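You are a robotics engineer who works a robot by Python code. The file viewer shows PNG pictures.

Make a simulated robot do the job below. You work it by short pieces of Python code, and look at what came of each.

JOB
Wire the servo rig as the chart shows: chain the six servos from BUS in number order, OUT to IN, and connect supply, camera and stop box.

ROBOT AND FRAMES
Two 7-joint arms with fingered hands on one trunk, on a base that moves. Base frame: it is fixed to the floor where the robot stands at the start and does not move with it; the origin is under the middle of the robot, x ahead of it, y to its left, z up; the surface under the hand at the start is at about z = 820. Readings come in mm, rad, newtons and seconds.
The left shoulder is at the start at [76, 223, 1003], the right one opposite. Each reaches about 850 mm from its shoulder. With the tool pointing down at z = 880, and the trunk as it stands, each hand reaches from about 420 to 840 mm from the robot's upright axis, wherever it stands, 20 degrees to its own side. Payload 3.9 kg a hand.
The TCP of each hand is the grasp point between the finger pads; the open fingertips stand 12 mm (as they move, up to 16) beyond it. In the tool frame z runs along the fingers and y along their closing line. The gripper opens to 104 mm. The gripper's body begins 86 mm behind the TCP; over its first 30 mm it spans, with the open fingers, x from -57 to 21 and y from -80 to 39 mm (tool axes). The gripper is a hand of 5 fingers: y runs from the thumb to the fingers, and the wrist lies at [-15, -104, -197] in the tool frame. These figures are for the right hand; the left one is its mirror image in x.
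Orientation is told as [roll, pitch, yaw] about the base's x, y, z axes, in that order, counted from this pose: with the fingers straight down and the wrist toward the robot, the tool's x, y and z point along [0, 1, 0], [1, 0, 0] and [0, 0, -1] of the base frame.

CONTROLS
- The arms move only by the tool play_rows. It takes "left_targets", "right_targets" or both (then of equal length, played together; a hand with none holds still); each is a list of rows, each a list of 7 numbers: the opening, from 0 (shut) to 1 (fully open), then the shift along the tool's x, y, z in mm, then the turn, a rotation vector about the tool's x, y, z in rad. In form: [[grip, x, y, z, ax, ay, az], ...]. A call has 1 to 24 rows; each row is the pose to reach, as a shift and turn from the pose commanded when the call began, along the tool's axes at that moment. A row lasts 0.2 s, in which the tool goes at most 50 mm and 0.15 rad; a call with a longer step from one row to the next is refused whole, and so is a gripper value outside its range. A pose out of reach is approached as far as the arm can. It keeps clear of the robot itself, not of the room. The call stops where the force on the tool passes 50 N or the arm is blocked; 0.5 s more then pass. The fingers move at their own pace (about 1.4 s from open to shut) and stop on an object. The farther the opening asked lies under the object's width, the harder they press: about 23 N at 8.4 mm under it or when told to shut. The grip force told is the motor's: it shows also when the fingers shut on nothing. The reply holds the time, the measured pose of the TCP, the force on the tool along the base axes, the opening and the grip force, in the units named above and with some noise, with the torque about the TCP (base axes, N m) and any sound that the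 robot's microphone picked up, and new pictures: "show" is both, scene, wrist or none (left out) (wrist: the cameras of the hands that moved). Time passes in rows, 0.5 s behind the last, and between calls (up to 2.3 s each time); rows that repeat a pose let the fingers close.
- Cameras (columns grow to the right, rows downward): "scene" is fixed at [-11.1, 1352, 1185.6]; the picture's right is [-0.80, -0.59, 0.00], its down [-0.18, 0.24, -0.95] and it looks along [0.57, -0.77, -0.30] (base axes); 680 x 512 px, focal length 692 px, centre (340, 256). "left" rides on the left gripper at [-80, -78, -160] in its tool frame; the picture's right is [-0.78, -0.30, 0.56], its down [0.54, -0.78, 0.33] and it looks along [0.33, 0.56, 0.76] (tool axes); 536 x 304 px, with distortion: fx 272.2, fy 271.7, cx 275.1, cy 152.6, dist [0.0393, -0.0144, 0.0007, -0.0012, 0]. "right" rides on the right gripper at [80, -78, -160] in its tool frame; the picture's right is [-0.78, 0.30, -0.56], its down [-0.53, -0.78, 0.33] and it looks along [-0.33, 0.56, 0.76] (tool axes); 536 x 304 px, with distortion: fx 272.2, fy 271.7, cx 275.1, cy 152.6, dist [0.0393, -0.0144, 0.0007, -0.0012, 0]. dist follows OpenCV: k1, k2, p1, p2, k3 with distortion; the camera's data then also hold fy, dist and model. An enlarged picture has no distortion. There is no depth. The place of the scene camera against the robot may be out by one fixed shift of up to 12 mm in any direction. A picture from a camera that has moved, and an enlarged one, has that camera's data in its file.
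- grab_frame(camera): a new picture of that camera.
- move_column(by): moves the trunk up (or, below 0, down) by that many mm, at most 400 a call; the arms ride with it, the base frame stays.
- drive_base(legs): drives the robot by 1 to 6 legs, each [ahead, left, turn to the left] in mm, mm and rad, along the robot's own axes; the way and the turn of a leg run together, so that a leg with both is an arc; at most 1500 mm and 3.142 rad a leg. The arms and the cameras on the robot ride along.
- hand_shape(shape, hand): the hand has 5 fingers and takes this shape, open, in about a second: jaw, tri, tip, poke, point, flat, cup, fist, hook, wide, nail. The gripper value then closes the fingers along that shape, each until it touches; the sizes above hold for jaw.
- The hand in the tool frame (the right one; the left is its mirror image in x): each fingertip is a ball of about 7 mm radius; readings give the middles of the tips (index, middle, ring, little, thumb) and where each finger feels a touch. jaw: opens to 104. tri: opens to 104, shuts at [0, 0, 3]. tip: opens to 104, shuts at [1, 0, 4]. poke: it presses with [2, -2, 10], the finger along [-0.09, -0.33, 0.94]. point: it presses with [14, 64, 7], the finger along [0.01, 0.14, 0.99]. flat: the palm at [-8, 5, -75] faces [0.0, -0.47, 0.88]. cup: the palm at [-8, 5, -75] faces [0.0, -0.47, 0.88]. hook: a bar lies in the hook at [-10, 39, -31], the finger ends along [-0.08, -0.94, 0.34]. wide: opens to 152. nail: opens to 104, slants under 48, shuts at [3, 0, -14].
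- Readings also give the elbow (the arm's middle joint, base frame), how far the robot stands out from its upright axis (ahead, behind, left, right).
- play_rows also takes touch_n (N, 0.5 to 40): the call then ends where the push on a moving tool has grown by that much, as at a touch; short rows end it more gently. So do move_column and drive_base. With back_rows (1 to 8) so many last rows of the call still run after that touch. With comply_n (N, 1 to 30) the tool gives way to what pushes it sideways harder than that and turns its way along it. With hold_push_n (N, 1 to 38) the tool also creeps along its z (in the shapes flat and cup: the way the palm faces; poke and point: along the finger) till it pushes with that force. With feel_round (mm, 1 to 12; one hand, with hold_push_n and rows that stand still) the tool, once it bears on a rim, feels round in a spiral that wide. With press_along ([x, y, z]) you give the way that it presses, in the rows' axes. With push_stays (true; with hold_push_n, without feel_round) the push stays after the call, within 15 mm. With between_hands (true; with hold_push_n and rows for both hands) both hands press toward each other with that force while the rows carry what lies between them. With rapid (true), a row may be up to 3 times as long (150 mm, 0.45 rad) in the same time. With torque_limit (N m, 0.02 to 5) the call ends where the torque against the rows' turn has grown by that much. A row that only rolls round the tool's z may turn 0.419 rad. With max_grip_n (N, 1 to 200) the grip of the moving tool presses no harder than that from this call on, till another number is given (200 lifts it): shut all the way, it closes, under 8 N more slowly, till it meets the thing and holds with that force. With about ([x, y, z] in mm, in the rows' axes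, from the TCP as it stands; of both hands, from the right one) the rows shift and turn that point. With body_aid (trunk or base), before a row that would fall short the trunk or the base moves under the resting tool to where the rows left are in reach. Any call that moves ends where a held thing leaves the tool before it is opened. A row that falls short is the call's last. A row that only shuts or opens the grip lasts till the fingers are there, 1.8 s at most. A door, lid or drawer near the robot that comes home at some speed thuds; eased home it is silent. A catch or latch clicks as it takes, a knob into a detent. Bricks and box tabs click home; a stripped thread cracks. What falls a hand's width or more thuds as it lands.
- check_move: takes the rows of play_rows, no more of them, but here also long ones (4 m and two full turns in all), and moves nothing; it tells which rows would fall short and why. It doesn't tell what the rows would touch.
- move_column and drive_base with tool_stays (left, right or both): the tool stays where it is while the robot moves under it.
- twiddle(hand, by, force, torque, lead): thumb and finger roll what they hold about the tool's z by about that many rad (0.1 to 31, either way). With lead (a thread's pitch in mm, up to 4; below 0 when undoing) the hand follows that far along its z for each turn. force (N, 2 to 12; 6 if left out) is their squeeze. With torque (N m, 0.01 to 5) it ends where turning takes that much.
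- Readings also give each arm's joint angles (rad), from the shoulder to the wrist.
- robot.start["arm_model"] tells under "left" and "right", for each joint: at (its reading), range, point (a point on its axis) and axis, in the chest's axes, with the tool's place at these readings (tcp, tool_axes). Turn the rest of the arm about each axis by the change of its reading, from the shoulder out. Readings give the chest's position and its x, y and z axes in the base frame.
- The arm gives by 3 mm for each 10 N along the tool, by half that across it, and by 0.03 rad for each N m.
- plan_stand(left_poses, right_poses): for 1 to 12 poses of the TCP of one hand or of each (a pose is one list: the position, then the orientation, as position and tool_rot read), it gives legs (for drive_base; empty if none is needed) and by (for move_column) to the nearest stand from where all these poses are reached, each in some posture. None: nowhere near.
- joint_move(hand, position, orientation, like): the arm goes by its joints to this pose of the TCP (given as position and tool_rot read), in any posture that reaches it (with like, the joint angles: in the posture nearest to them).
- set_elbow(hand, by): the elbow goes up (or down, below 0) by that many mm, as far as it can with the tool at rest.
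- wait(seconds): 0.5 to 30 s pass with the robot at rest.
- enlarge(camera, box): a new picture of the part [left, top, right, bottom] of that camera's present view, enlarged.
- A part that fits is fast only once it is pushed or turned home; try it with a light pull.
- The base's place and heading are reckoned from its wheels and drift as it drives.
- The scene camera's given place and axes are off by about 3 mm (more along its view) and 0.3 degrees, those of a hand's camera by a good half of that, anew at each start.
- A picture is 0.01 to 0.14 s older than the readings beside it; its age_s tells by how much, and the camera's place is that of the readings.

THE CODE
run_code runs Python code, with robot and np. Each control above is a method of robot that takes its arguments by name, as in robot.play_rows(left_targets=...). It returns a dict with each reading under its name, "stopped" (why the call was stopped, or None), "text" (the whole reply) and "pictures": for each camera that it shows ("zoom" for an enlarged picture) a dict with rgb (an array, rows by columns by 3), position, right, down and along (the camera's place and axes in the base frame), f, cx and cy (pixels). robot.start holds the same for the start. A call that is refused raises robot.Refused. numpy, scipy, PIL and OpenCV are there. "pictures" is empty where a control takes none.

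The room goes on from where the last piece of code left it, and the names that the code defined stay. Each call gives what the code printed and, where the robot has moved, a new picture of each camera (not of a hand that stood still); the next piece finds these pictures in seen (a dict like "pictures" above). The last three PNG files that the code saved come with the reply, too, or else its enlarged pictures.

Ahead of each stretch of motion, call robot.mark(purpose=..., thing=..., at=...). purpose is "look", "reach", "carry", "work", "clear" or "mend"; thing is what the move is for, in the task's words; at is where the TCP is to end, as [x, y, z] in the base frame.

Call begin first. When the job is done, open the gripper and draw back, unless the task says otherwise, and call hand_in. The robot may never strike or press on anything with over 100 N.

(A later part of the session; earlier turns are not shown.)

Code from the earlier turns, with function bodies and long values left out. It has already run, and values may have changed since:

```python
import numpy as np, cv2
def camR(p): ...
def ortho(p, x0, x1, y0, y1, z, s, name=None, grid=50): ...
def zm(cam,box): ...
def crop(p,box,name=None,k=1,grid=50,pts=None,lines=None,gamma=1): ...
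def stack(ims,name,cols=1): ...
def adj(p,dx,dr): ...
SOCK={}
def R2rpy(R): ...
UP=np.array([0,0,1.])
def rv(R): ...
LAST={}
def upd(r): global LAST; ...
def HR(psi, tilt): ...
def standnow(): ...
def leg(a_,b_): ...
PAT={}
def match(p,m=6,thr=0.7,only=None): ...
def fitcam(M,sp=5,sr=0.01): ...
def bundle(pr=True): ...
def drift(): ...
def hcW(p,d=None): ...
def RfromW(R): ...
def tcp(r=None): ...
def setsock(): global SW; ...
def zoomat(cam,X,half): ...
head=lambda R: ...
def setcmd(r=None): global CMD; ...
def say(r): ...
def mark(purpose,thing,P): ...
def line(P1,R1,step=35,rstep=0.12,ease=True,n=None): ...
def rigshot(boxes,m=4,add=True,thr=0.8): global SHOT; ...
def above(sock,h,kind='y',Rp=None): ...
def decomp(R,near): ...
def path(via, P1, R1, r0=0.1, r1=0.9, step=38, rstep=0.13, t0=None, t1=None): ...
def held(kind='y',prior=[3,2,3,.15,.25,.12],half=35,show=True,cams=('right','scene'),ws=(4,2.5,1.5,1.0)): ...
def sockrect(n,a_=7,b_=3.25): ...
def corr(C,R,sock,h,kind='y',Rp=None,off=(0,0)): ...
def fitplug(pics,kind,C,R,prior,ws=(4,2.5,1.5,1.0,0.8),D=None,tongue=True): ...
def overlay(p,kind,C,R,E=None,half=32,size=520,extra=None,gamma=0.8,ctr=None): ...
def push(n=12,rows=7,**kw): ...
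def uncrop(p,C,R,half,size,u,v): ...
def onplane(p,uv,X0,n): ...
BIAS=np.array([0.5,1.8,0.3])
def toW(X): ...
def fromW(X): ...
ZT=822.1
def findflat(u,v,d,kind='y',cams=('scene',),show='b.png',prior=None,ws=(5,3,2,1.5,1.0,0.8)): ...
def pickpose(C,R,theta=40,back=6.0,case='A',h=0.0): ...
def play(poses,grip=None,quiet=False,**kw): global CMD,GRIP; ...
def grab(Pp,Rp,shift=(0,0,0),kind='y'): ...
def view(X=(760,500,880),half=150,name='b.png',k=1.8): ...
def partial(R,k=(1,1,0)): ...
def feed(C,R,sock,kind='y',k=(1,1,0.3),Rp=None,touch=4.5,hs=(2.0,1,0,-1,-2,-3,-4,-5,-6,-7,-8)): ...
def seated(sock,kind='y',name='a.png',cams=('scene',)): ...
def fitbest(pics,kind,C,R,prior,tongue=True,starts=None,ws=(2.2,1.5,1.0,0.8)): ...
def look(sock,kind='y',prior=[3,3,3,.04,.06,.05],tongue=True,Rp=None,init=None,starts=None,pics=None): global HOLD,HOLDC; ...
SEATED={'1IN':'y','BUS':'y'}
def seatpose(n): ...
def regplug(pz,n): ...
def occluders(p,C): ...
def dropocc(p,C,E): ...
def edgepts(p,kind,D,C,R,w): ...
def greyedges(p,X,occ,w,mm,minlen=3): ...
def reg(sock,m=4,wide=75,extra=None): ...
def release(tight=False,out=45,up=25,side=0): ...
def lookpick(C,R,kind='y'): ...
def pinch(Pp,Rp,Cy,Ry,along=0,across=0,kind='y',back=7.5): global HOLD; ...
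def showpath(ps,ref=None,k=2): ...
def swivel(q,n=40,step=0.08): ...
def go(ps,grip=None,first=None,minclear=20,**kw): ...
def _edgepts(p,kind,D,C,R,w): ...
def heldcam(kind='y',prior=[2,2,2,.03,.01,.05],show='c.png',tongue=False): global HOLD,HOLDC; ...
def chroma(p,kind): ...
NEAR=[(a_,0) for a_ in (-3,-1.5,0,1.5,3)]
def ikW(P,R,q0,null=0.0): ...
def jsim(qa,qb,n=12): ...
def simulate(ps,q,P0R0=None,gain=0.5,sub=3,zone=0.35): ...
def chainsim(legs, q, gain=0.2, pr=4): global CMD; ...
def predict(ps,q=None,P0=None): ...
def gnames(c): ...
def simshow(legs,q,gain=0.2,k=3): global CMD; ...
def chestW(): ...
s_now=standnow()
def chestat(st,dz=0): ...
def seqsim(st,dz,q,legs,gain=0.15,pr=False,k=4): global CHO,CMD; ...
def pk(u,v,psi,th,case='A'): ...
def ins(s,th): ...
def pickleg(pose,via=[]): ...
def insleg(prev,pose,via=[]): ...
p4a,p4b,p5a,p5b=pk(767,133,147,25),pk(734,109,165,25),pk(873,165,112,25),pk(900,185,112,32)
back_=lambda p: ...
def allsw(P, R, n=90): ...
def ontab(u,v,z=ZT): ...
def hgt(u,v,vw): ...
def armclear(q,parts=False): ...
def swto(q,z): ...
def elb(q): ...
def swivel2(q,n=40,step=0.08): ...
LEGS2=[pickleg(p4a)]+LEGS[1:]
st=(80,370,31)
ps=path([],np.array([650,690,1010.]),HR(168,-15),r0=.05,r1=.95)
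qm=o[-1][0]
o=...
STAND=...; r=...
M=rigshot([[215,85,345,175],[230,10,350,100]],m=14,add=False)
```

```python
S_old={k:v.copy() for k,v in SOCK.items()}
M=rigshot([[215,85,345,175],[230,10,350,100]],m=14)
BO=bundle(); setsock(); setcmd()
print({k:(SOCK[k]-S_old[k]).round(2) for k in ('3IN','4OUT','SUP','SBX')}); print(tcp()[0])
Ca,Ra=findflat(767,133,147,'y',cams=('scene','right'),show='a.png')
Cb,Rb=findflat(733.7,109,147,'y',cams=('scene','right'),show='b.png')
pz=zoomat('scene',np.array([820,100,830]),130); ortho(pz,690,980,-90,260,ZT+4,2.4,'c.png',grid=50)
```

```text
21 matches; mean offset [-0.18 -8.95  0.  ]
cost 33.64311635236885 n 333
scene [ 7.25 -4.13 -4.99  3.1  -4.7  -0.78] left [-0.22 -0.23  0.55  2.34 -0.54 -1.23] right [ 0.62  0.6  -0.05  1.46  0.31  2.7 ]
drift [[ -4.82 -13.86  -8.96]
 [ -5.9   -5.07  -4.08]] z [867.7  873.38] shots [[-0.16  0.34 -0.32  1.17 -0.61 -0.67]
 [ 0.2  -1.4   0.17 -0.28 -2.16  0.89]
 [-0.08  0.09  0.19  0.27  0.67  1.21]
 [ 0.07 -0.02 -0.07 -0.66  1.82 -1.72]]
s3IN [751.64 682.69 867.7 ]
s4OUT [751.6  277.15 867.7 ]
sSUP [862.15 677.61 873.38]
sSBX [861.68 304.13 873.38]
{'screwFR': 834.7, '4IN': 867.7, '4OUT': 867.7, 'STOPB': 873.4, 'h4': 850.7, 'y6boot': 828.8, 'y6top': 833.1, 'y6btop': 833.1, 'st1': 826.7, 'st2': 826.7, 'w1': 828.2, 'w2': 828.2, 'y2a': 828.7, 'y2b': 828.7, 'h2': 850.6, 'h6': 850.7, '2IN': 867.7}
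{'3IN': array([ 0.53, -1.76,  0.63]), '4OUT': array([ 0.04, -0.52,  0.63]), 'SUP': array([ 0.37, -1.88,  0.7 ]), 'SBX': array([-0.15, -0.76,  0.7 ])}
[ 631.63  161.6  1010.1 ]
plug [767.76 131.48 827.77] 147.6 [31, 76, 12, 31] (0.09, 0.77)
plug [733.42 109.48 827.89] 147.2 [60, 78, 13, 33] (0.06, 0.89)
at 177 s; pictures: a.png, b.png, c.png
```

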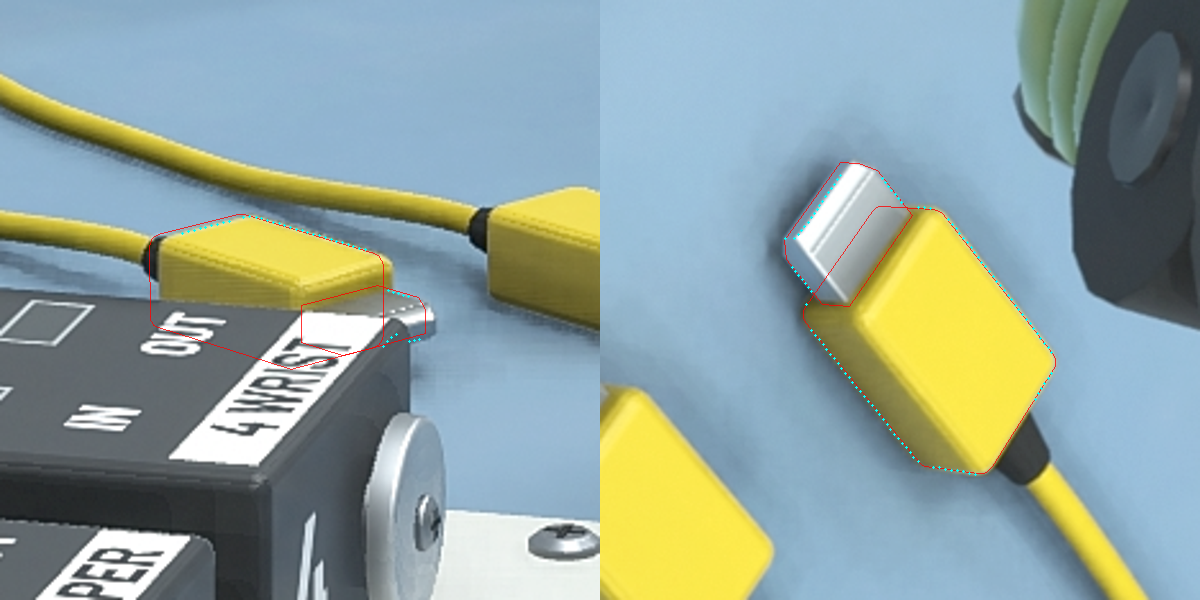

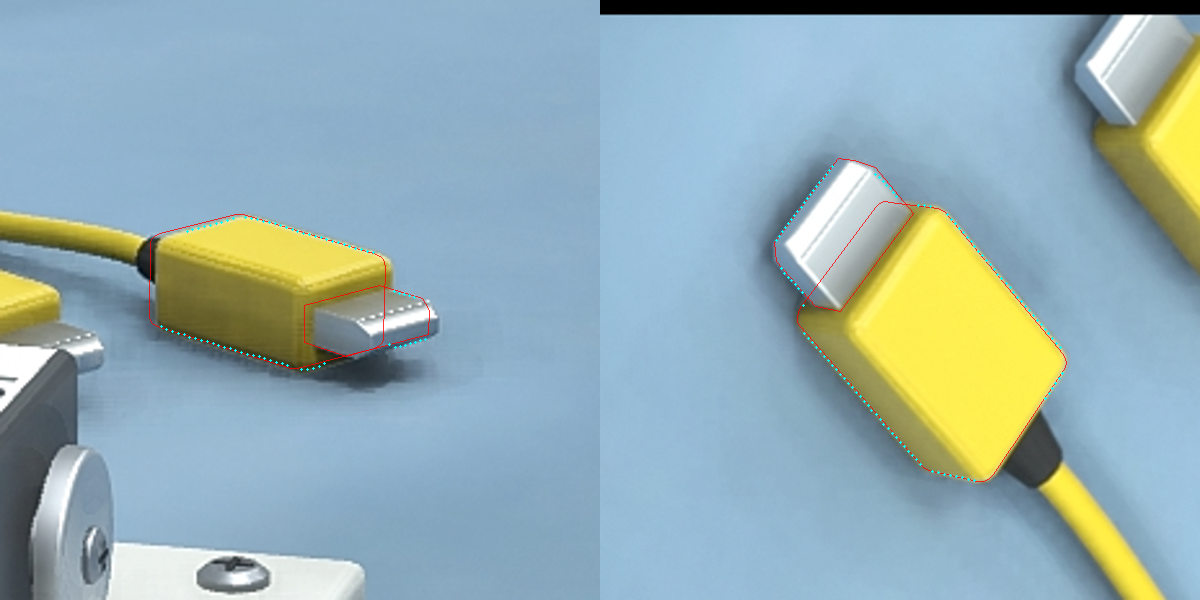

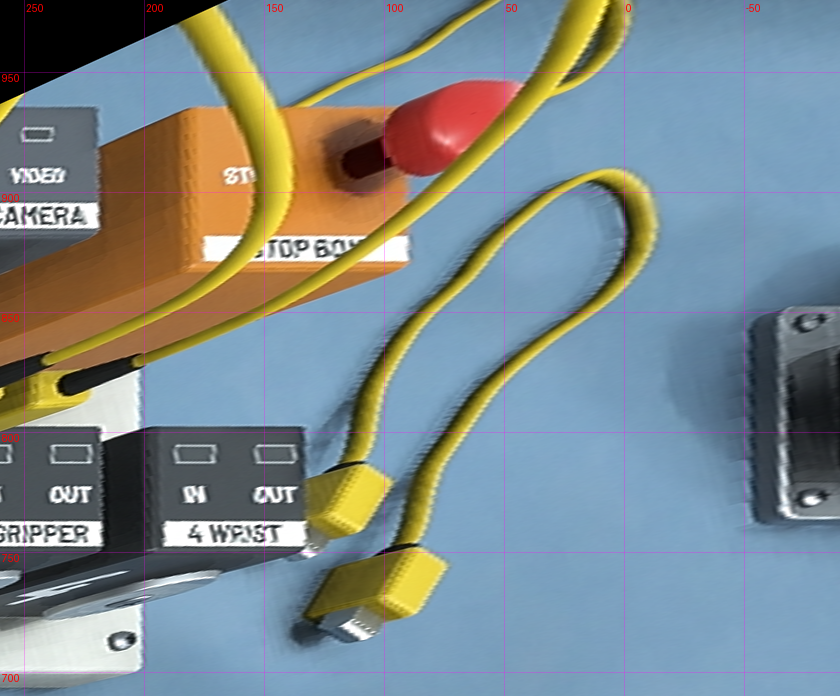

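```python
Cy,Ry=Ca,Ra
Pp,Rp=pickpose(Cy,Ry,26,7.5,'A'); print(Pp)
Ph,Rh_=np.array([715,150,1000.]),HR(157,3)
o=[x for x in allsw(Ph,Rh_) if x[2]>0.1 and x[0][0]>1.0]; x=min(o,key=lambda x:abs(x[0][0]-2.15)); qh=x[0]; print(qh,x[1].round())
jsim(LAST['right_joint angles'],qh,n=6)
Pi,Ri=ins('4IN',26)
oo=seqsim(s_now,0,qh,[]) 
c_now,Cm_now=chestW(); s_now=standnow()
for g_ in (0,.3): print([(y[0],float(y[1]),y[2],y[4]) for y in seqsim(s_now,0,qh,[([Pp+[-8,3,75]],Pp+UP*16,Rp,dict(r0=.02,r1=.75)),([],Pp,Rp,{}),insleg((Pp,Rp),(Pi,Ri))],gain=g_)])
```

```text
[776.1  125.6  834.66]
[ 2.11  1.46 -1.23  1.39  1.93 -1.7  -0.55] [ 465.  -40. 1021.]
0.0 tcp [ 632.  159. 1010.] off line 0 elbow [416. -74. 986.] cam [ 497.  116. 1144.] clear 62
0.17 tcp [ 648.  162. 1001.] off line 9 elbow [428. -67. 978.] cam [ 522.  112. 1142.] clear 50
0.33 tcp [663. 169. 994.] off line 18 elbow [441. -58. 977.] cam [ 547.  113. 1141.] clear 42
0.5 tcp [677. 174. 991.] off line 24 elbow [453. -50. 982.] cam [ 569.  115. 1143.] clear 40
0.67 tcp [691. 174. 992.] off line 24 elbow [462. -44. 992.] cam [ 589.  118. 1148.] clear 43
0.83 tcp [704. 167. 995.] off line 17 elbow [ 467.  -40. 1006.] cam [ 605.  115. 1156.] clear 51
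1.0 tcp [ 715.  150. 1000.] off line 0 elbow [ 465.  -40. 1021.] cam [ 619.  106. 1164.] clear 63
[(38, 0.32, 0, array([503.,  -6., 997.])), (31, 0.45, 0, array([502.,  -6., 993.])), (39, 0.21, 0, array([432., -65., 998.]))]
[(38, 0.32, 0, array([503.,  -6., 997.])), (31, 0.45, 0, array([502.,  -6., 993.])), (39, 0.21, 0, array([432., -65., 998.]))]
at 177 s; pictures: none, as the robot has not moved
```

```python
def jmove(P,R,like):
    r=upd(robot.joint_move(hand='right',position=[float(v) for v in fromW(P)],orientation=[float(v) for v in R2rpy(RfromW(R))],like=[float(v) for v in like])); setcmd(); say(r); return r
mark('reach','fourth yellow cable, first plug',Pp)
r=jmove(Ph,Rh_,qh)
if r['stopped'] is None and r['right_joint angles'][0]>1.2:
    r=go(path([Pp+[-8,3,75]],Pp+UP*16,Rp,r0=.02,r1=.75),grip=0.22)
    if r is not None and r['stopped'] is None: Cy,Ry=lookpick(Cy,Ry)
```

```text
t 181.9 stop: None | W [716.13 150.28 999.9 ] err [0. 0. 0.] [0. 0. 0.] F [ 0.34 -0.23  0.4 ] w 24.0 g 0.1 q [1.649, 1.438, -0.761, 1.389, 1.866, -1.726, -0.543] elb [ 466.  -33. 1016.]
    stops so far : 2
rows 6 arm clearance 30 joint margin 0.27 lowest elbow 978 end q [ 1.4   1.26 -0.85  0.8   2.01 -1.66 -0.75] [505.   2. 978.]
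t 184.2 stop: None | W [775.24 125.29 850.9 ] err [-0.86 -0.31  0.24] [0.16 0.25 0.26] F [ 0.22  0.02 -0.3 ] w 24.0 g 0.0 q [1.379, 1.253, -0.796, 0.794, 1.99, -1.677, -0.747] elb [508.   6. 977.]
    right joints allow a turn about the tool's z of : [2.793, -0.349]
    stops so far : 2
scene sees plug at [766.43 131.59 827.78] 145.7 [32, 0] (0.05, 1.0)
hand camera sees plug at [766.73 130.96 827.78] 147.5 [83, 0] (0.03, 0.96)
tips mid in plug axes: by reading [-9.74  0.51 20.26]  by hand camera [-9.66  2.21 19.97]
at 184 s; pictures: scene, right, a.png
```

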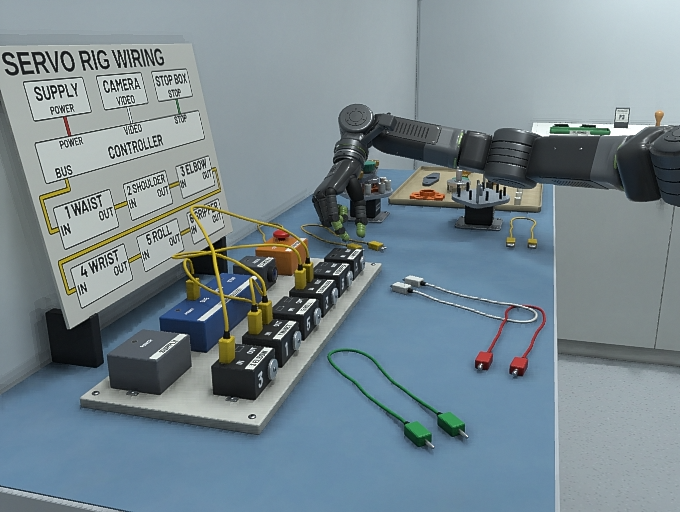

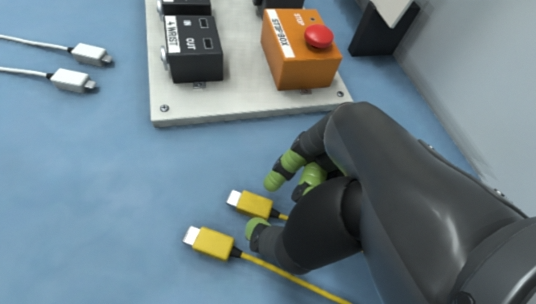

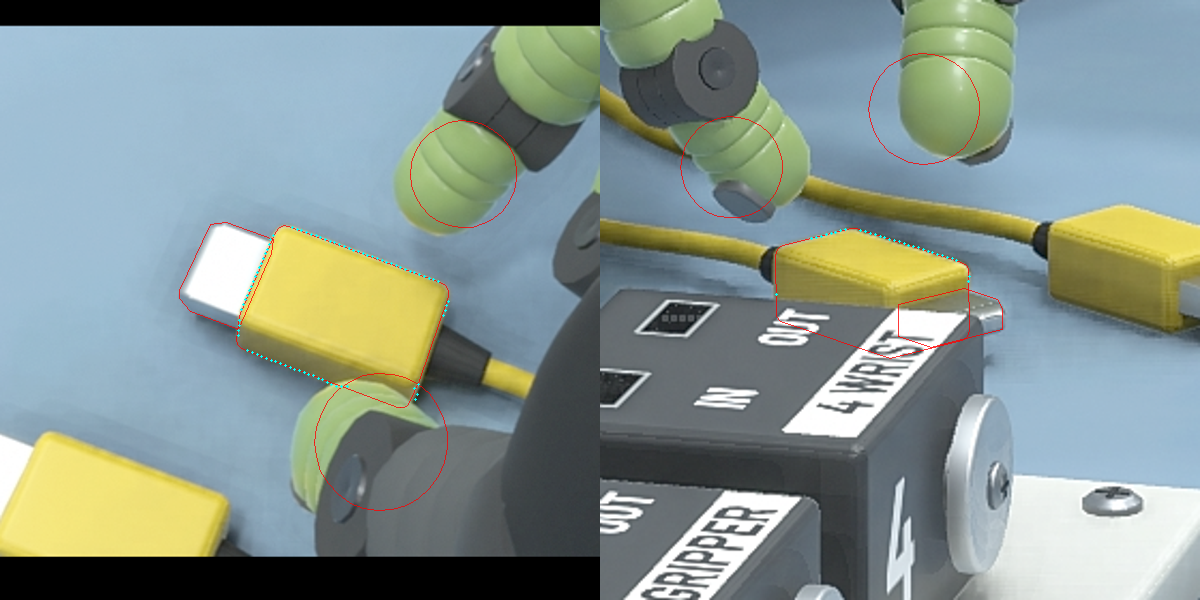

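```python
P,Rt=tcp()
for i in range(3):
    p=zoomat('right',Cy+UP*6,36); print(Rt.T@(p['position']-(P-BIAS)), np.degrees(rv((camR(p)@Rt).T@np.array([[-0.78,0.30,-0.56],[-0.53,-0.78,0.33],[-0.33,0.56,0.76]]))))
print(LAST['right_fingertips'], LAST['right_position'], robot.start['pictures']['right']['position'] if 'right' in robot.start['pictures'] else '')
```

```text
[  80.69  -78.49 -159.59] [ 0.13 -0.16 -0.04]
[  80.69  -78.49 -159.59] [ 0.13 -0.16 -0.04]
[  80.69  -78.49 -159.59] [ 0.13 -0.16 -0.04]
[[0.0, 18.6, 3.8], [-8.7, -3.6, -47.4], [-25.7, -7.2, -54.9], [-36.6, -7.7, -62.4], [-0.8, -19.0, 2.3]] [690.9, 388.4, 850.6] [ 352.9  154.6 1203.4]
at 184 s; pictures: 612_zoom.png, 614_zoom.png, 616_zoom.png
```

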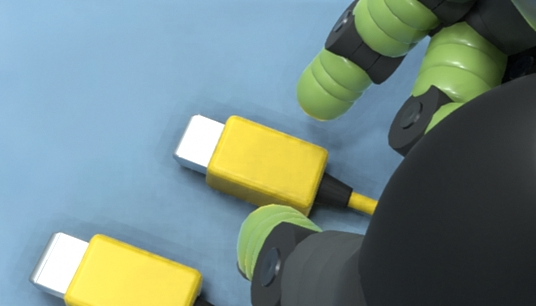

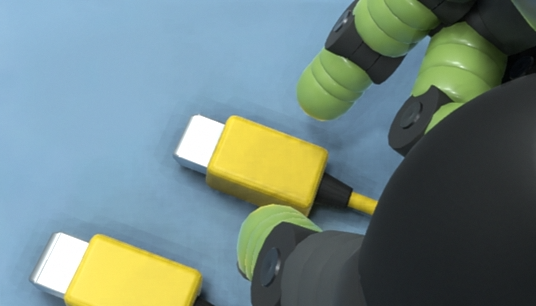

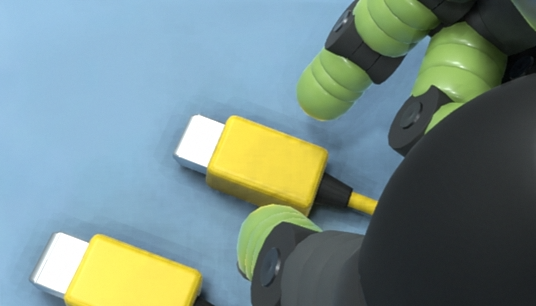

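```python
MID=np.array([0.8,-2.0,3.5])
def lookpick(C,R,kind='y',scene=True):
    global SHIFT
    pics=[zoomat('right',C+UP*6,36),zoomat('scene',C+UP*10,45)]
    C2,R2=C,R
    if scene:
        C2,R2,inf=fitplug(pics[1:],kind,C,R,[4,4,.1,.01,.01,.15],ws=(3,2,1.2,.8),tongue=False); print('scene sees plug at',C2,round(head(R2),1),inf['n'],inf['med'])
        if not inf['med'] or inf['med'][1]<0.7: C2,R2=C,R
    else: pics[1]['E']=[]
    o=fitbest(pics[:1],kind,C2,R2,[4,4,.1,.005,.005,.08],tongue=False,starts=[(0,-2),(0,0),(0,2)],ws=(4,2.5,1.5,.8)); sc,C1,R1,inf,_=o[0]; print('hand camera sees plug at',C1,round(head(R1),1),inf['n'],inf['med'])
    P,Rt=tcp(); mid=P-BIAS+Rt@MID; SHIFT=R1.T@(mid-C1); print('pinch point in plug axes by hand camera',SHIFT,'heading error',round((decomp(Rt,80)[0]-head(R1)+90)%180-90,1))
    stack([overlay(p,kind,c_,r_,half=42,size=600,gamma=0.7) for p,c_,r_ in zip(pics,(C1,C2),(R1,R2))],'a.png',cols=2)
    return C1+BIAS*[1,1,0],R1
Cy,Ry=lookpick(Cy,Ry)
```

```text
scene sees plug at [766.45 131.59 827.78] 145.6 [32, 0] (0.05, 1.0)
hand camera sees plug at [766.7  130.96 827.77] 147.3 [83, 0] (0.03, 0.96)
pinch point in plug axes by hand camera [-8.41  3.98 20.1 ] heading error 0.5
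at 184 s; pictures: a.png
```

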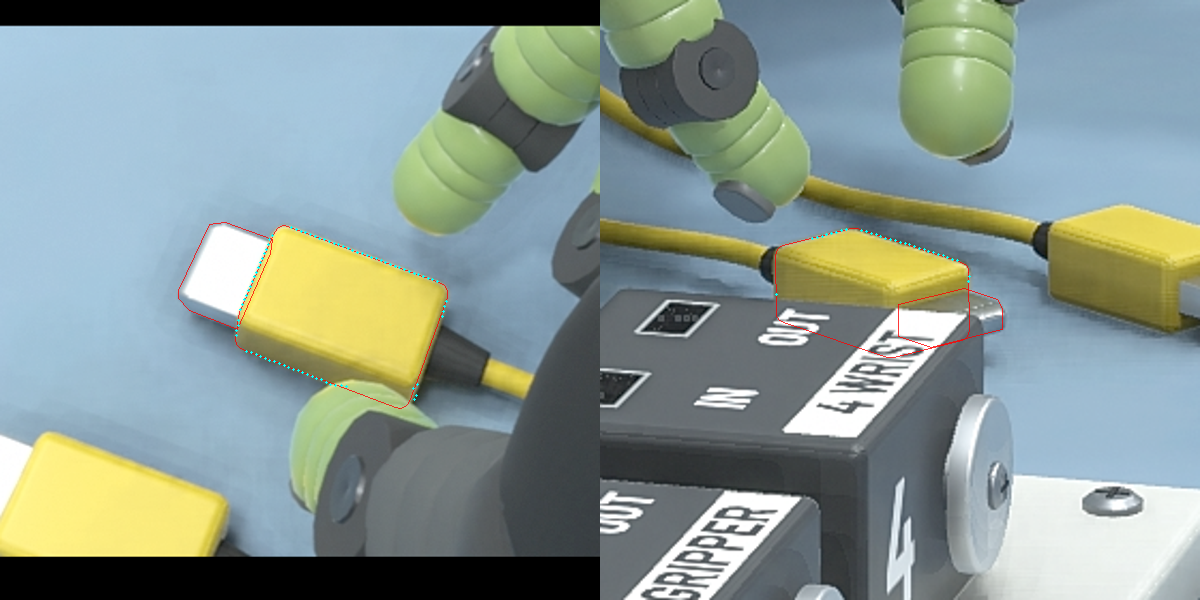

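```python
out=pinch(Pp,Rp,Cy,Ry,along=0.8,across=-3.7,kind='y',back=7.5)
P,Rt=tcp(); P1,R1=above('4IN',14); print(P1,decomp(R1,80))
ps=path([P+[-2,4,40],[735,200,915],P1+[-22,-20,16]],P1,R1,r0=.1,r1=.88)
o,cl,mg=predict(ps+[(P1-UP*25,R1)]); print(len(ps),cl,mg,[int(e[2]) for q,e in o[::2]],o[-1][0]); showpath(ps)
```

```text
t 187.0 stop: stopped in row 10 (right hand): the force on the tool changed by as much as was asked; the commanded pose now lies on the row's line, as far along as the tool got | W [775.98 129.6  833.  ] err [-0.59  0.77  2.33] [0.06 0.31 0.26] F [-0.15  0.16  2.2 ] w 21.5 g 0.1 q [1.333, 1.244, -0.792, 0.792, 2.002, -1.644, -0.768] elb [507.   6. 971.]
    right_touch : [None, None, None, None, [-5.9, -21.7, 11.4]]
    right joints allow a turn about the tool's z of : [2.793, -0.349]
    stops so far : 2
    stopped in row 10 (right hand) : the force on the tool changed by as much as was asked; the commanded pose now lies on the row's line, as far along as the tool got
touch height error -1.7
t 188.7 stop: None | W [775.04 129.95 833.  ] err [-0.94  0.35  0.  ] [ 0.1  -0.06  0.  ] F [-0.5   0.08 -0.1 ] w 11.9 g 10.1 q [1.323, 1.251, -0.791, 0.808, 2.011, -1.639, -0.764] elb [505.   4. 968.]
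    right_mean force : [0.14, -0.12, 0.94]
    right_touch : [[0.2, 9.1, 3.7], None, None, None, [-0.1, -7.6, 2.5]]
    right joints allow a turn about the tool's z of : [2.793, -0.349]
    stops so far : 2
[0.8, 12.8, 3.5] [-0.3, -13.1, 2.8]
held (hand cam) [ 4.31 -0.48  7.37] [-179.23  -25.85   -2.73] [69, 0] (0.03, 0.87)
[746.83 307.2  910.41] (np.float64(179.58384703539105), np.float64(-64.14323433782239), array([-0.02,  0.  ,  0.04]))
16 30.499087860230304 0.25431094674973664 [974, 988, 1002, 1017, 1029, 1038, 1039, 1024, 1011] [ 1.22  1.6  -1.11  2.2   0.47 -0.48 -0.11]
16 every row is in reach
[773. 134. 875.] [150.  21.] cam [ 718.   76. 1053.] wrist [ 793.    2. 1053.] 
[760. 152. 894.] [154.   7.] cam [ 673.  107. 1063.] wrist [ 751.   40. 1087.] 
[746. 175. 907.] [159.  -6.] cam [ 626.  137. 1056.] wrist [ 701.   79. 1103.] 
[736. 197. 914.] [163. -20.] cam [ 589.  158. 1037.] wrist [ 655.  110. 1103.] 
[731. 219. 919.] [168. -33.] cam [ 563.  173. 1007.] wrist [ 615.  134. 1089.] 
[728. 247. 923.] [173. -47.] cam [548. 189. 971.] wrist [ 582.  156. 1065.] 
[725. 280. 926.] [178. -60.] cam [544. 207. 932.] wrist [ 558.  177. 1032.] 
[747. 307. 910.] [180. -64.] cam [567. 231. 905.] wrist [ 575.  200. 1005.]
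at 189 s; pictures: scene, right, c.png
```

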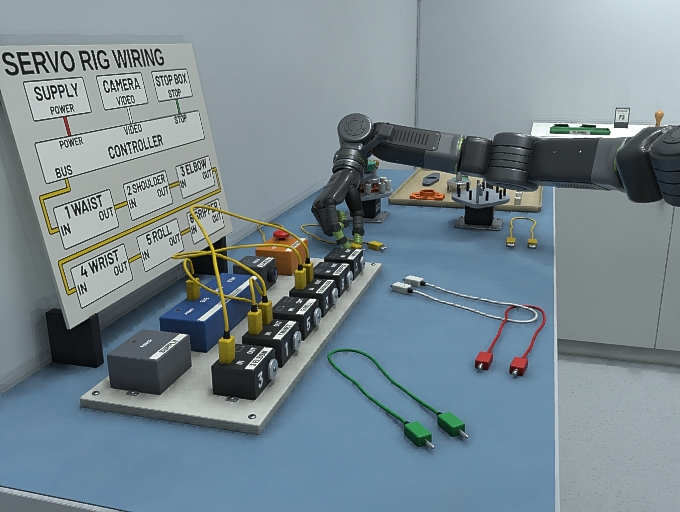

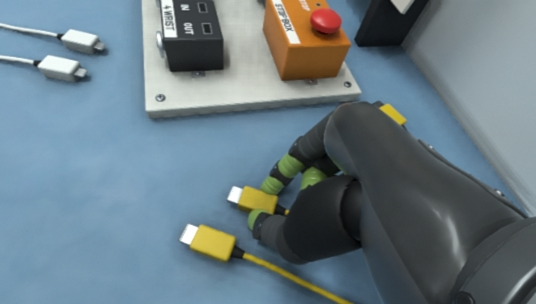

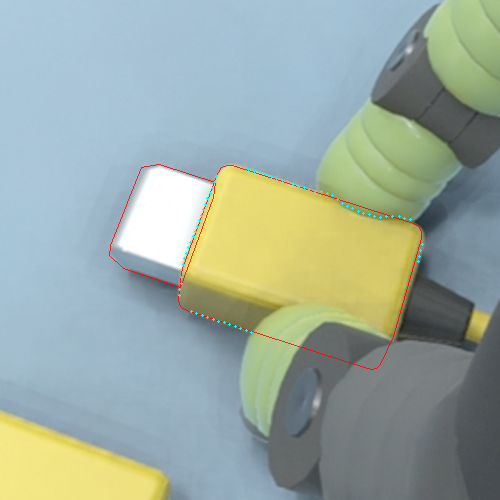

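```python
mark('carry','fourth yellow cable, plug to servo 4 IN',P1)
r=go(ps)
if r is not None and r['stopped'] is None: C,R,pics,inf=look('4IN')
```

```text
rows 16 arm clearance 30 joint margin 0.25 lowest elbow 975 end q [ 1.25  1.61 -1.06  2.2   0.63 -0.52 -0.24] [ 430.  -67. 1014.]
t 192.3 stop: None | W [749.37 306.95 910.8 ] err [ 2.54 -0.26  0.39] [-0.28 -0.5  -0.17] F [-0.35 -0.94 -0.2 ] w 12.0 g 10.4 q [1.197, 1.607, -1.009, 2.201, 0.611, -0.513, -0.222] elb [ 429.  -67. 1018.]
    right_touch : [[0.9, 8.5, 4.0], None, None, None, [0.8, -7.3, 3.0]]
    right joints allow a turn about the tool's z of : [0.0, -3.665]
    stops so far : 2
reg ['t6IN', 't6OUT', 't4IN', 't4OUT', 'l4', 't4IN', 't4OUT', 'l4'] [-2.42  0.26  1.31 -0.13 -0.14 -1.31] 0.08
  score 152 tip [-1.2  -2.42 14.7 ] turn [-1.53 -0.87  0.05] [64, 49, 32, 20] (0.11, 0.92)
  score 142 tip [-1.16 -2.45 14.73] turn [-1.39 -0.51 -0.13] [63, 49, 33, 20] (0.13, 0.86)
  score 139 tip [-1.15 -2.43 14.72] turn [-1.47 -0.44 -0.24] [63, 47, 33, 20] (0.11, 0.85)
held [ 5.46 -3.19  4.1 ] [179.8  -24.49  -0.72]
at 192 s; pictures: scene, right, a.png
```

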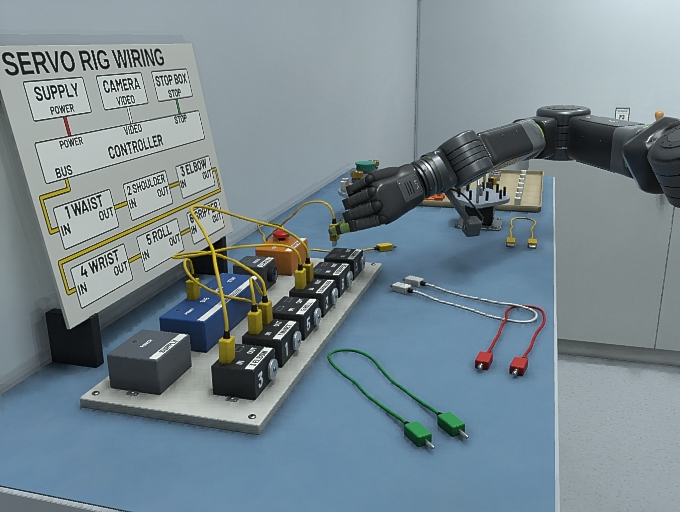

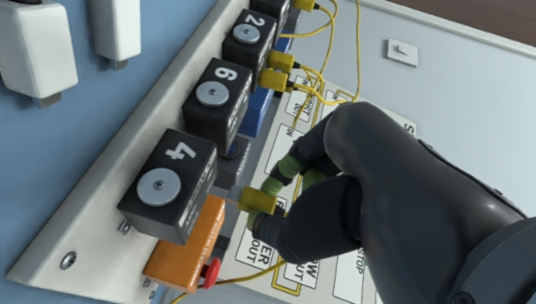

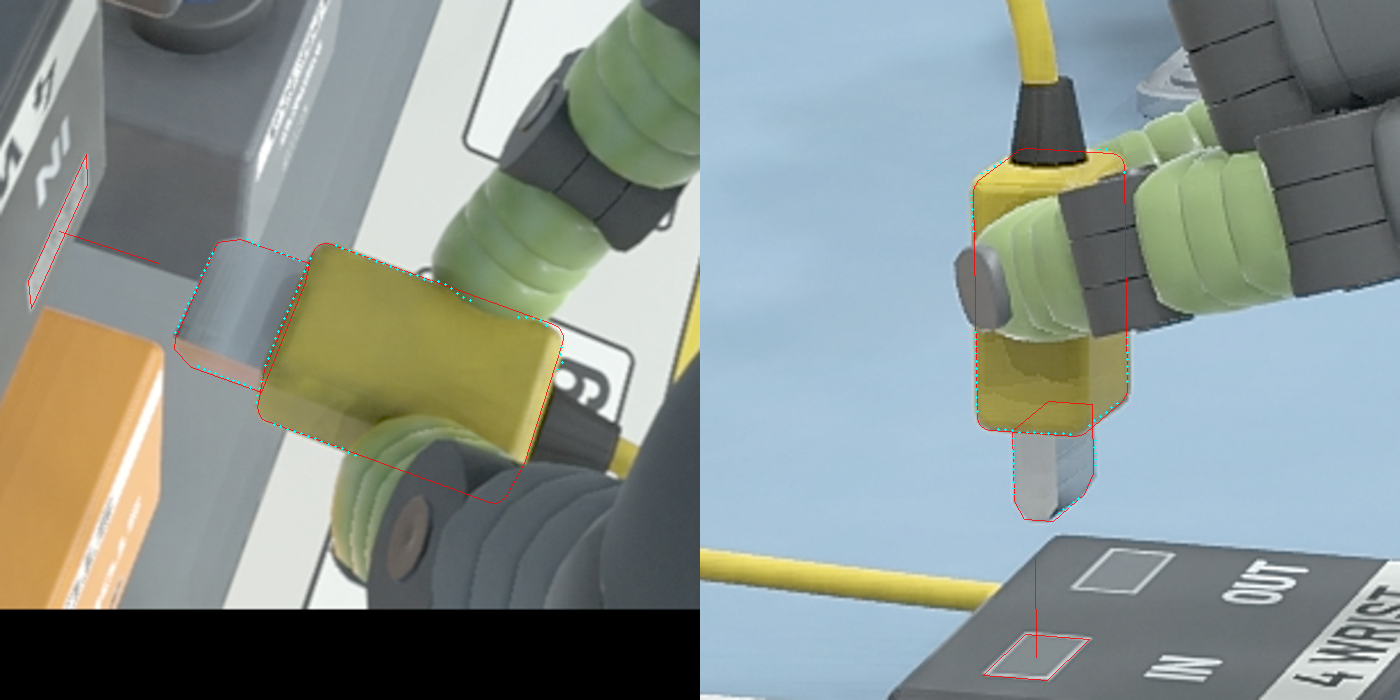

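```python
Pn,Rn=corr(C,R,'4IN',2.8,Rp=partial(R,(1,1,.5)))
mark('work','fourth yellow cable, plug into servo 4 IN',Pn-UP*11.8)
r=go(line(Pn,Rn,n=5))
C,R,pics,inf=look('4IN',starts=NEAR,prior=[3,3,3,.02,.02,.03])
```

```text
rows 5 arm clearance 65 joint margin 0.31 lowest elbow 1011 end q [ 1.18  1.59 -1.03  2.2   0.53 -0.53 -0.2 ] [ 434.  -63. 1011.]
t 193.8 stop: None | W [749.01 310.6  895.7 ] err [-1.13  0.48 -3.11] [-0.08  0.14 -0.16] F [-0.22 -0.02 -0.5 ] w 12.0 g 10.2 q [1.178, 1.583, -1.026, 2.203, 0.532, -0.531, -0.194] elb [ 435.  -62. 1014.]
    right_touch : [[0.4, 8.6, 4.5], None, None, None, [1.9, -8.0, 3.5]]
    right joints allow a turn about the tool's z of : [0.0, -3.665]
    stops so far : 2
NO REGISTRATION 6.4
  score 112 tip [-0.    0.16 -0.5 ] turn [-0.06 -0.38  0.18] [67, 23, 34, 19] (0.05, 0.78)
  score 112 tip [ 0.01  0.18 -0.5 ] turn [-0.15 -0.33  0.21] [68, 22, 34, 19] (0.06, 0.78)
  score 110 tip [-0.03  0.22 -0.5 ] turn [-0.32 -0.53  0.09] [70, 22, 34, 19] (0.04, 0.76)
held [ 5.09 -3.5   5.36] [179.73 -24.24  -0.56]
at 194 s; pictures: scene, right, a.png
```

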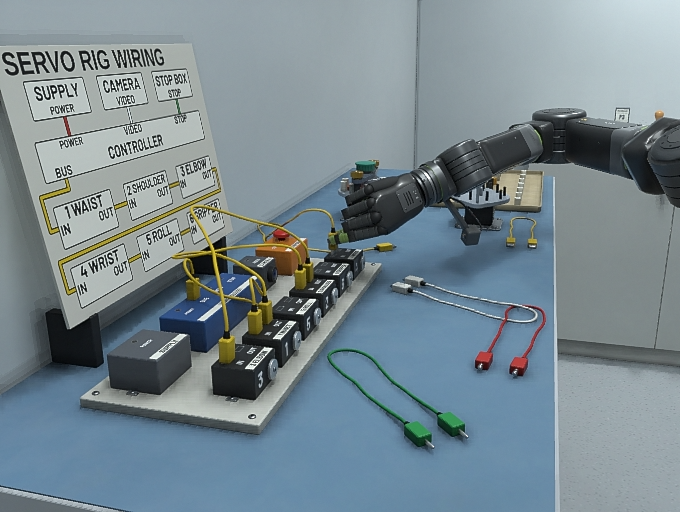

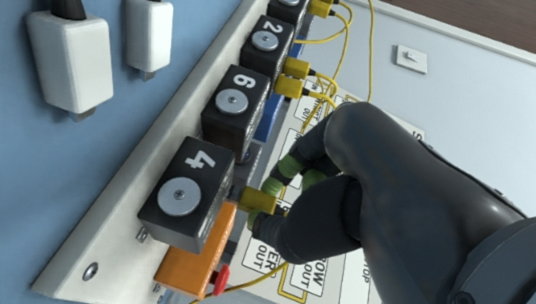

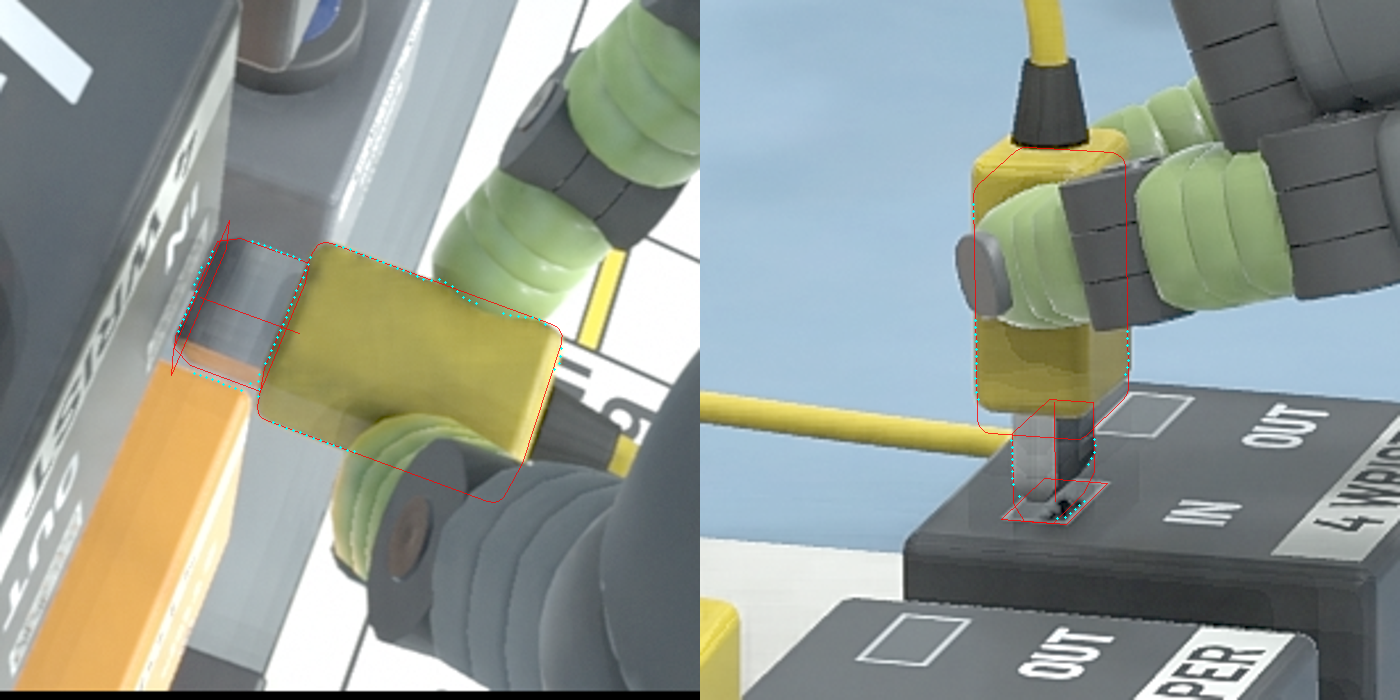

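```python
LASTREG=np.array([-2.42,0.26,1.31,-0.13e-3,-0.14e-3,-1.31e-3])
def reg(sock,m=4,wide=75,extra=None):
    global LASTREG
    S=SOCK[sock]; near=[n for n,v in PAT.items() if np.linalg.norm(v[0]-S)<260]
    pz=zoomat('right',S+[-4,0,18],33); el=np.degrees(np.arcsin((pz['position'][2]-S[2])/np.linalg.norm(pz['position']-S)))
    nb=sorted([n for n in SEATED if n!=sock and SEATED[n]=='y' and np.linalg.norm(SOCK[n]-S)<50],key=lambda n:np.linalg.norm(SOCK[n]-S))
    M=[]
    if el>8:
        pw=zoomat('right',S+[-5,0,8],wide); M=match(pw,m=m+3,thr=0.75,only=near)+match(pz,m=m+3,thr=0.75,only=near)
        if len(M)<4:
            for b_ in (extra or [[260,20,450,150],[160,190,360,304],[100,60,300,200]]): M+=match(hcW(zm('right',b_)),m=m+3,thr=0.8,only=near)
    if len({a[0] for a in M})>=3:
        x,rms=fitcam(M,2.5,0.004); print('reg',[a[0] for a in M],x*[1,1,1,1e3,1e3,1e3],round(rms,2)); LASTREG=x; return adj(pz,x[:3],x[3:])
    print('registration kept from before',round(el,1),LASTREG[:3]); return adj(pz,LASTREG[:3],LASTREG[3:])
C,R,pics,inf=look('4IN',starts=NEAR,prior=[3,3,3,.02,.02,.03])
```

```text
registration kept from before 6.4 [-2.42  0.26  1.31]
  score 113 tip [-0.22  1.07  0.68] turn [-0.14 -0.12  0.13] [70, 23, 34, 18] (0.08, 0.78)
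  score 110 tip [-0.25  1.12  0.67] turn [-0.32 -0.36  0.24] [71, 23, 34, 18] (0.07, 0.75)
  score 110 tip [-0.25  1.1   0.67] turn [-0.28 -0.36  0.29] [71, 23, 34, 18] (0.07, 0.75)
held [ 4.16 -2.61  4.57] [179.64 -24.51  -0.47]
at 194 s; pictures: a.png
```

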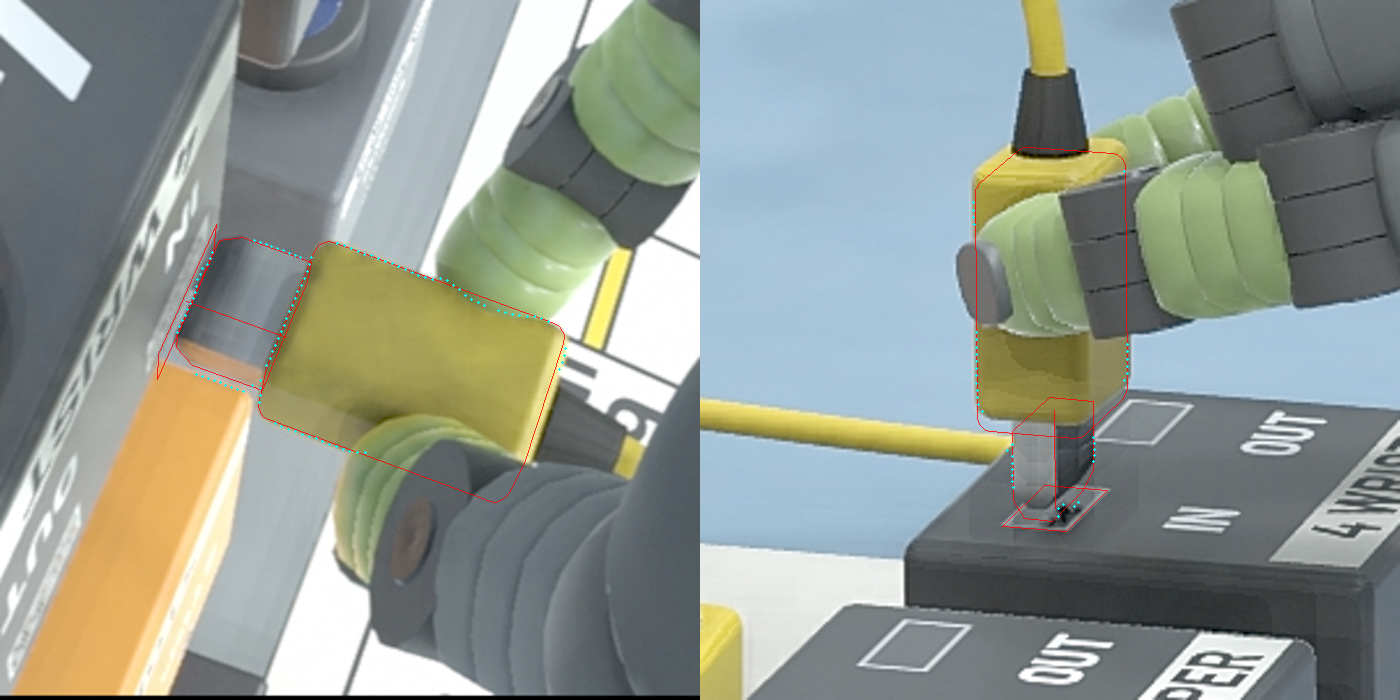

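```python
C=C+[0,0,1.0]
d=feed(C,R,'4IN',k=(.7,.7,.3),hs=(1.6,1,0,-1,-2,-3,-4,-5,-6,-7,-8))
if d<-1.5:
    r=push(14,rows=11); g,_=seated('4IN',cams=('scene','right'))
else: view(SOCK['4IN']+UP*15,40,k=1.5)
```

```text
t 196.5 stop: stopped in row 11 (right hand): the force on the tool changed by as much as was asked; the commanded pose now lies on the row's line, as far along as the tool got | W [747.7  309.06 891.1 ] err [-1.48 -0.53  5.09] [0.33 0.19 0.02] F [-0.03  1.08  0.5 ] w 12.0 g 22.6 q [1.164, 1.587, -1.035, 2.203, 0.492, -0.52, -0.162] elb [ 435.  -62. 1014.]
    right_touch : [[1.3, 7.9, 3.1], None, None, None, [-0.5, -8.0, 3.0]]
    right joints allow a turn about the tool's z of : [0.0, -3.491]
    stops so far : 2
    stopped in row 11 (right hand) : the force on the tool changed by as much as was asked; the commanded pose now lies on the row's line, as far along as the tool got
depth by arm -2.9
t 198.9 stop: None | W [746.8  310.67 883.6 ] err [-0.9   1.61 -7.5 ] [ 0.11 -0.86  0.16] F [-0.83 -0.23 12.9 ] w 12.0 g 22.8 q [1.141, 1.583, -1.054, 2.199, 0.389, -0.503, -0.087] elb [ 431.  -61. 1014.]
    right_mean force : [-1.25, 0.67, 9.16]
    right_touch : [[2.0, 9.3, 3.2], None, None, None, [-1.4, -7.6, 2.8]]
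    right joints allow a turn about the tool's z of : [0.0, 0.0]
    heard : snap
    stops so far : 2
4IN gap -0.12 [20, 0] (0.48, 0.4)
at 199 s; pictures: scene, right, a.png
```

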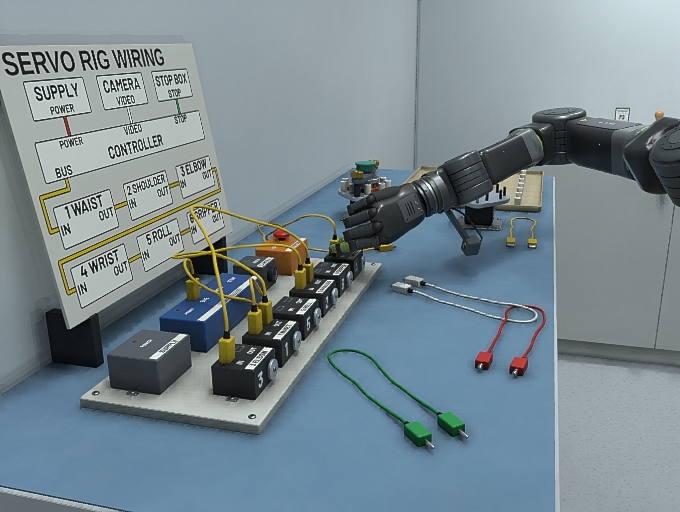

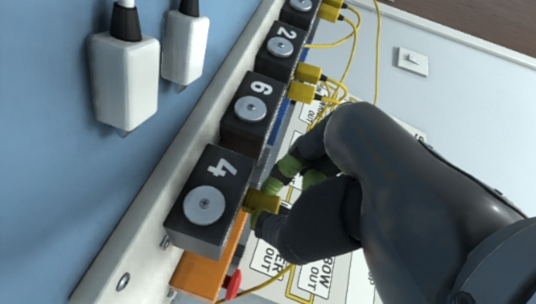

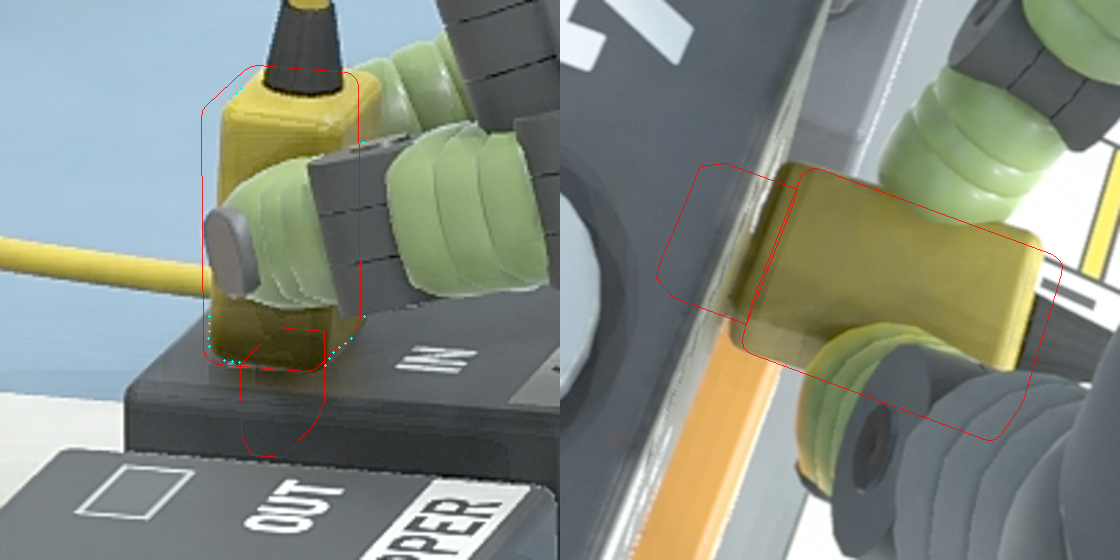

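```python
SEATED['4IN']='y'
rl=release(False,out=45,up=40,side=-15)
mark('clear','fourth yellow cable, plug in servo 4 IN',rl[-1][0])
r=go(rl,grip=0.22)
g,_=seated('4IN',cams=('scene','right'))
view((800,200,870),110,'b.png')
p=hcW(zm('right',[0,130,330,304])); crop(p,[0,0,536,304],'c.png',k=2,grid=0)
```

```text
rows 6 arm clearance 67 joint margin 0.14 lowest elbow 1012 end q [ 1.19  1.75 -0.98  2.37  0.57 -0.54 -0.13] [ 393.  -84. 1043.]
t 201.3 stop: None | W [702.11 294.96 922.2 ] err [ 2.24 -0.71 -7.85] [-0.28  0.58 -0.11] F [ 0.27 -0.42 -0.4 ] w 24.8 g 0.1 q [1.169, 1.744, -0.983, 2.368, 0.545, -0.541, -0.11] elb [ 395.  -82. 1042.]
    right joints allow a turn about the tool's z of : [1.92, -3.316]
    stops so far : 2
4IN gap 0.3 [81, 0] (0.13, 0.65)
at 201 s; pictures: scene, right, a.png, b.png, c.png
```

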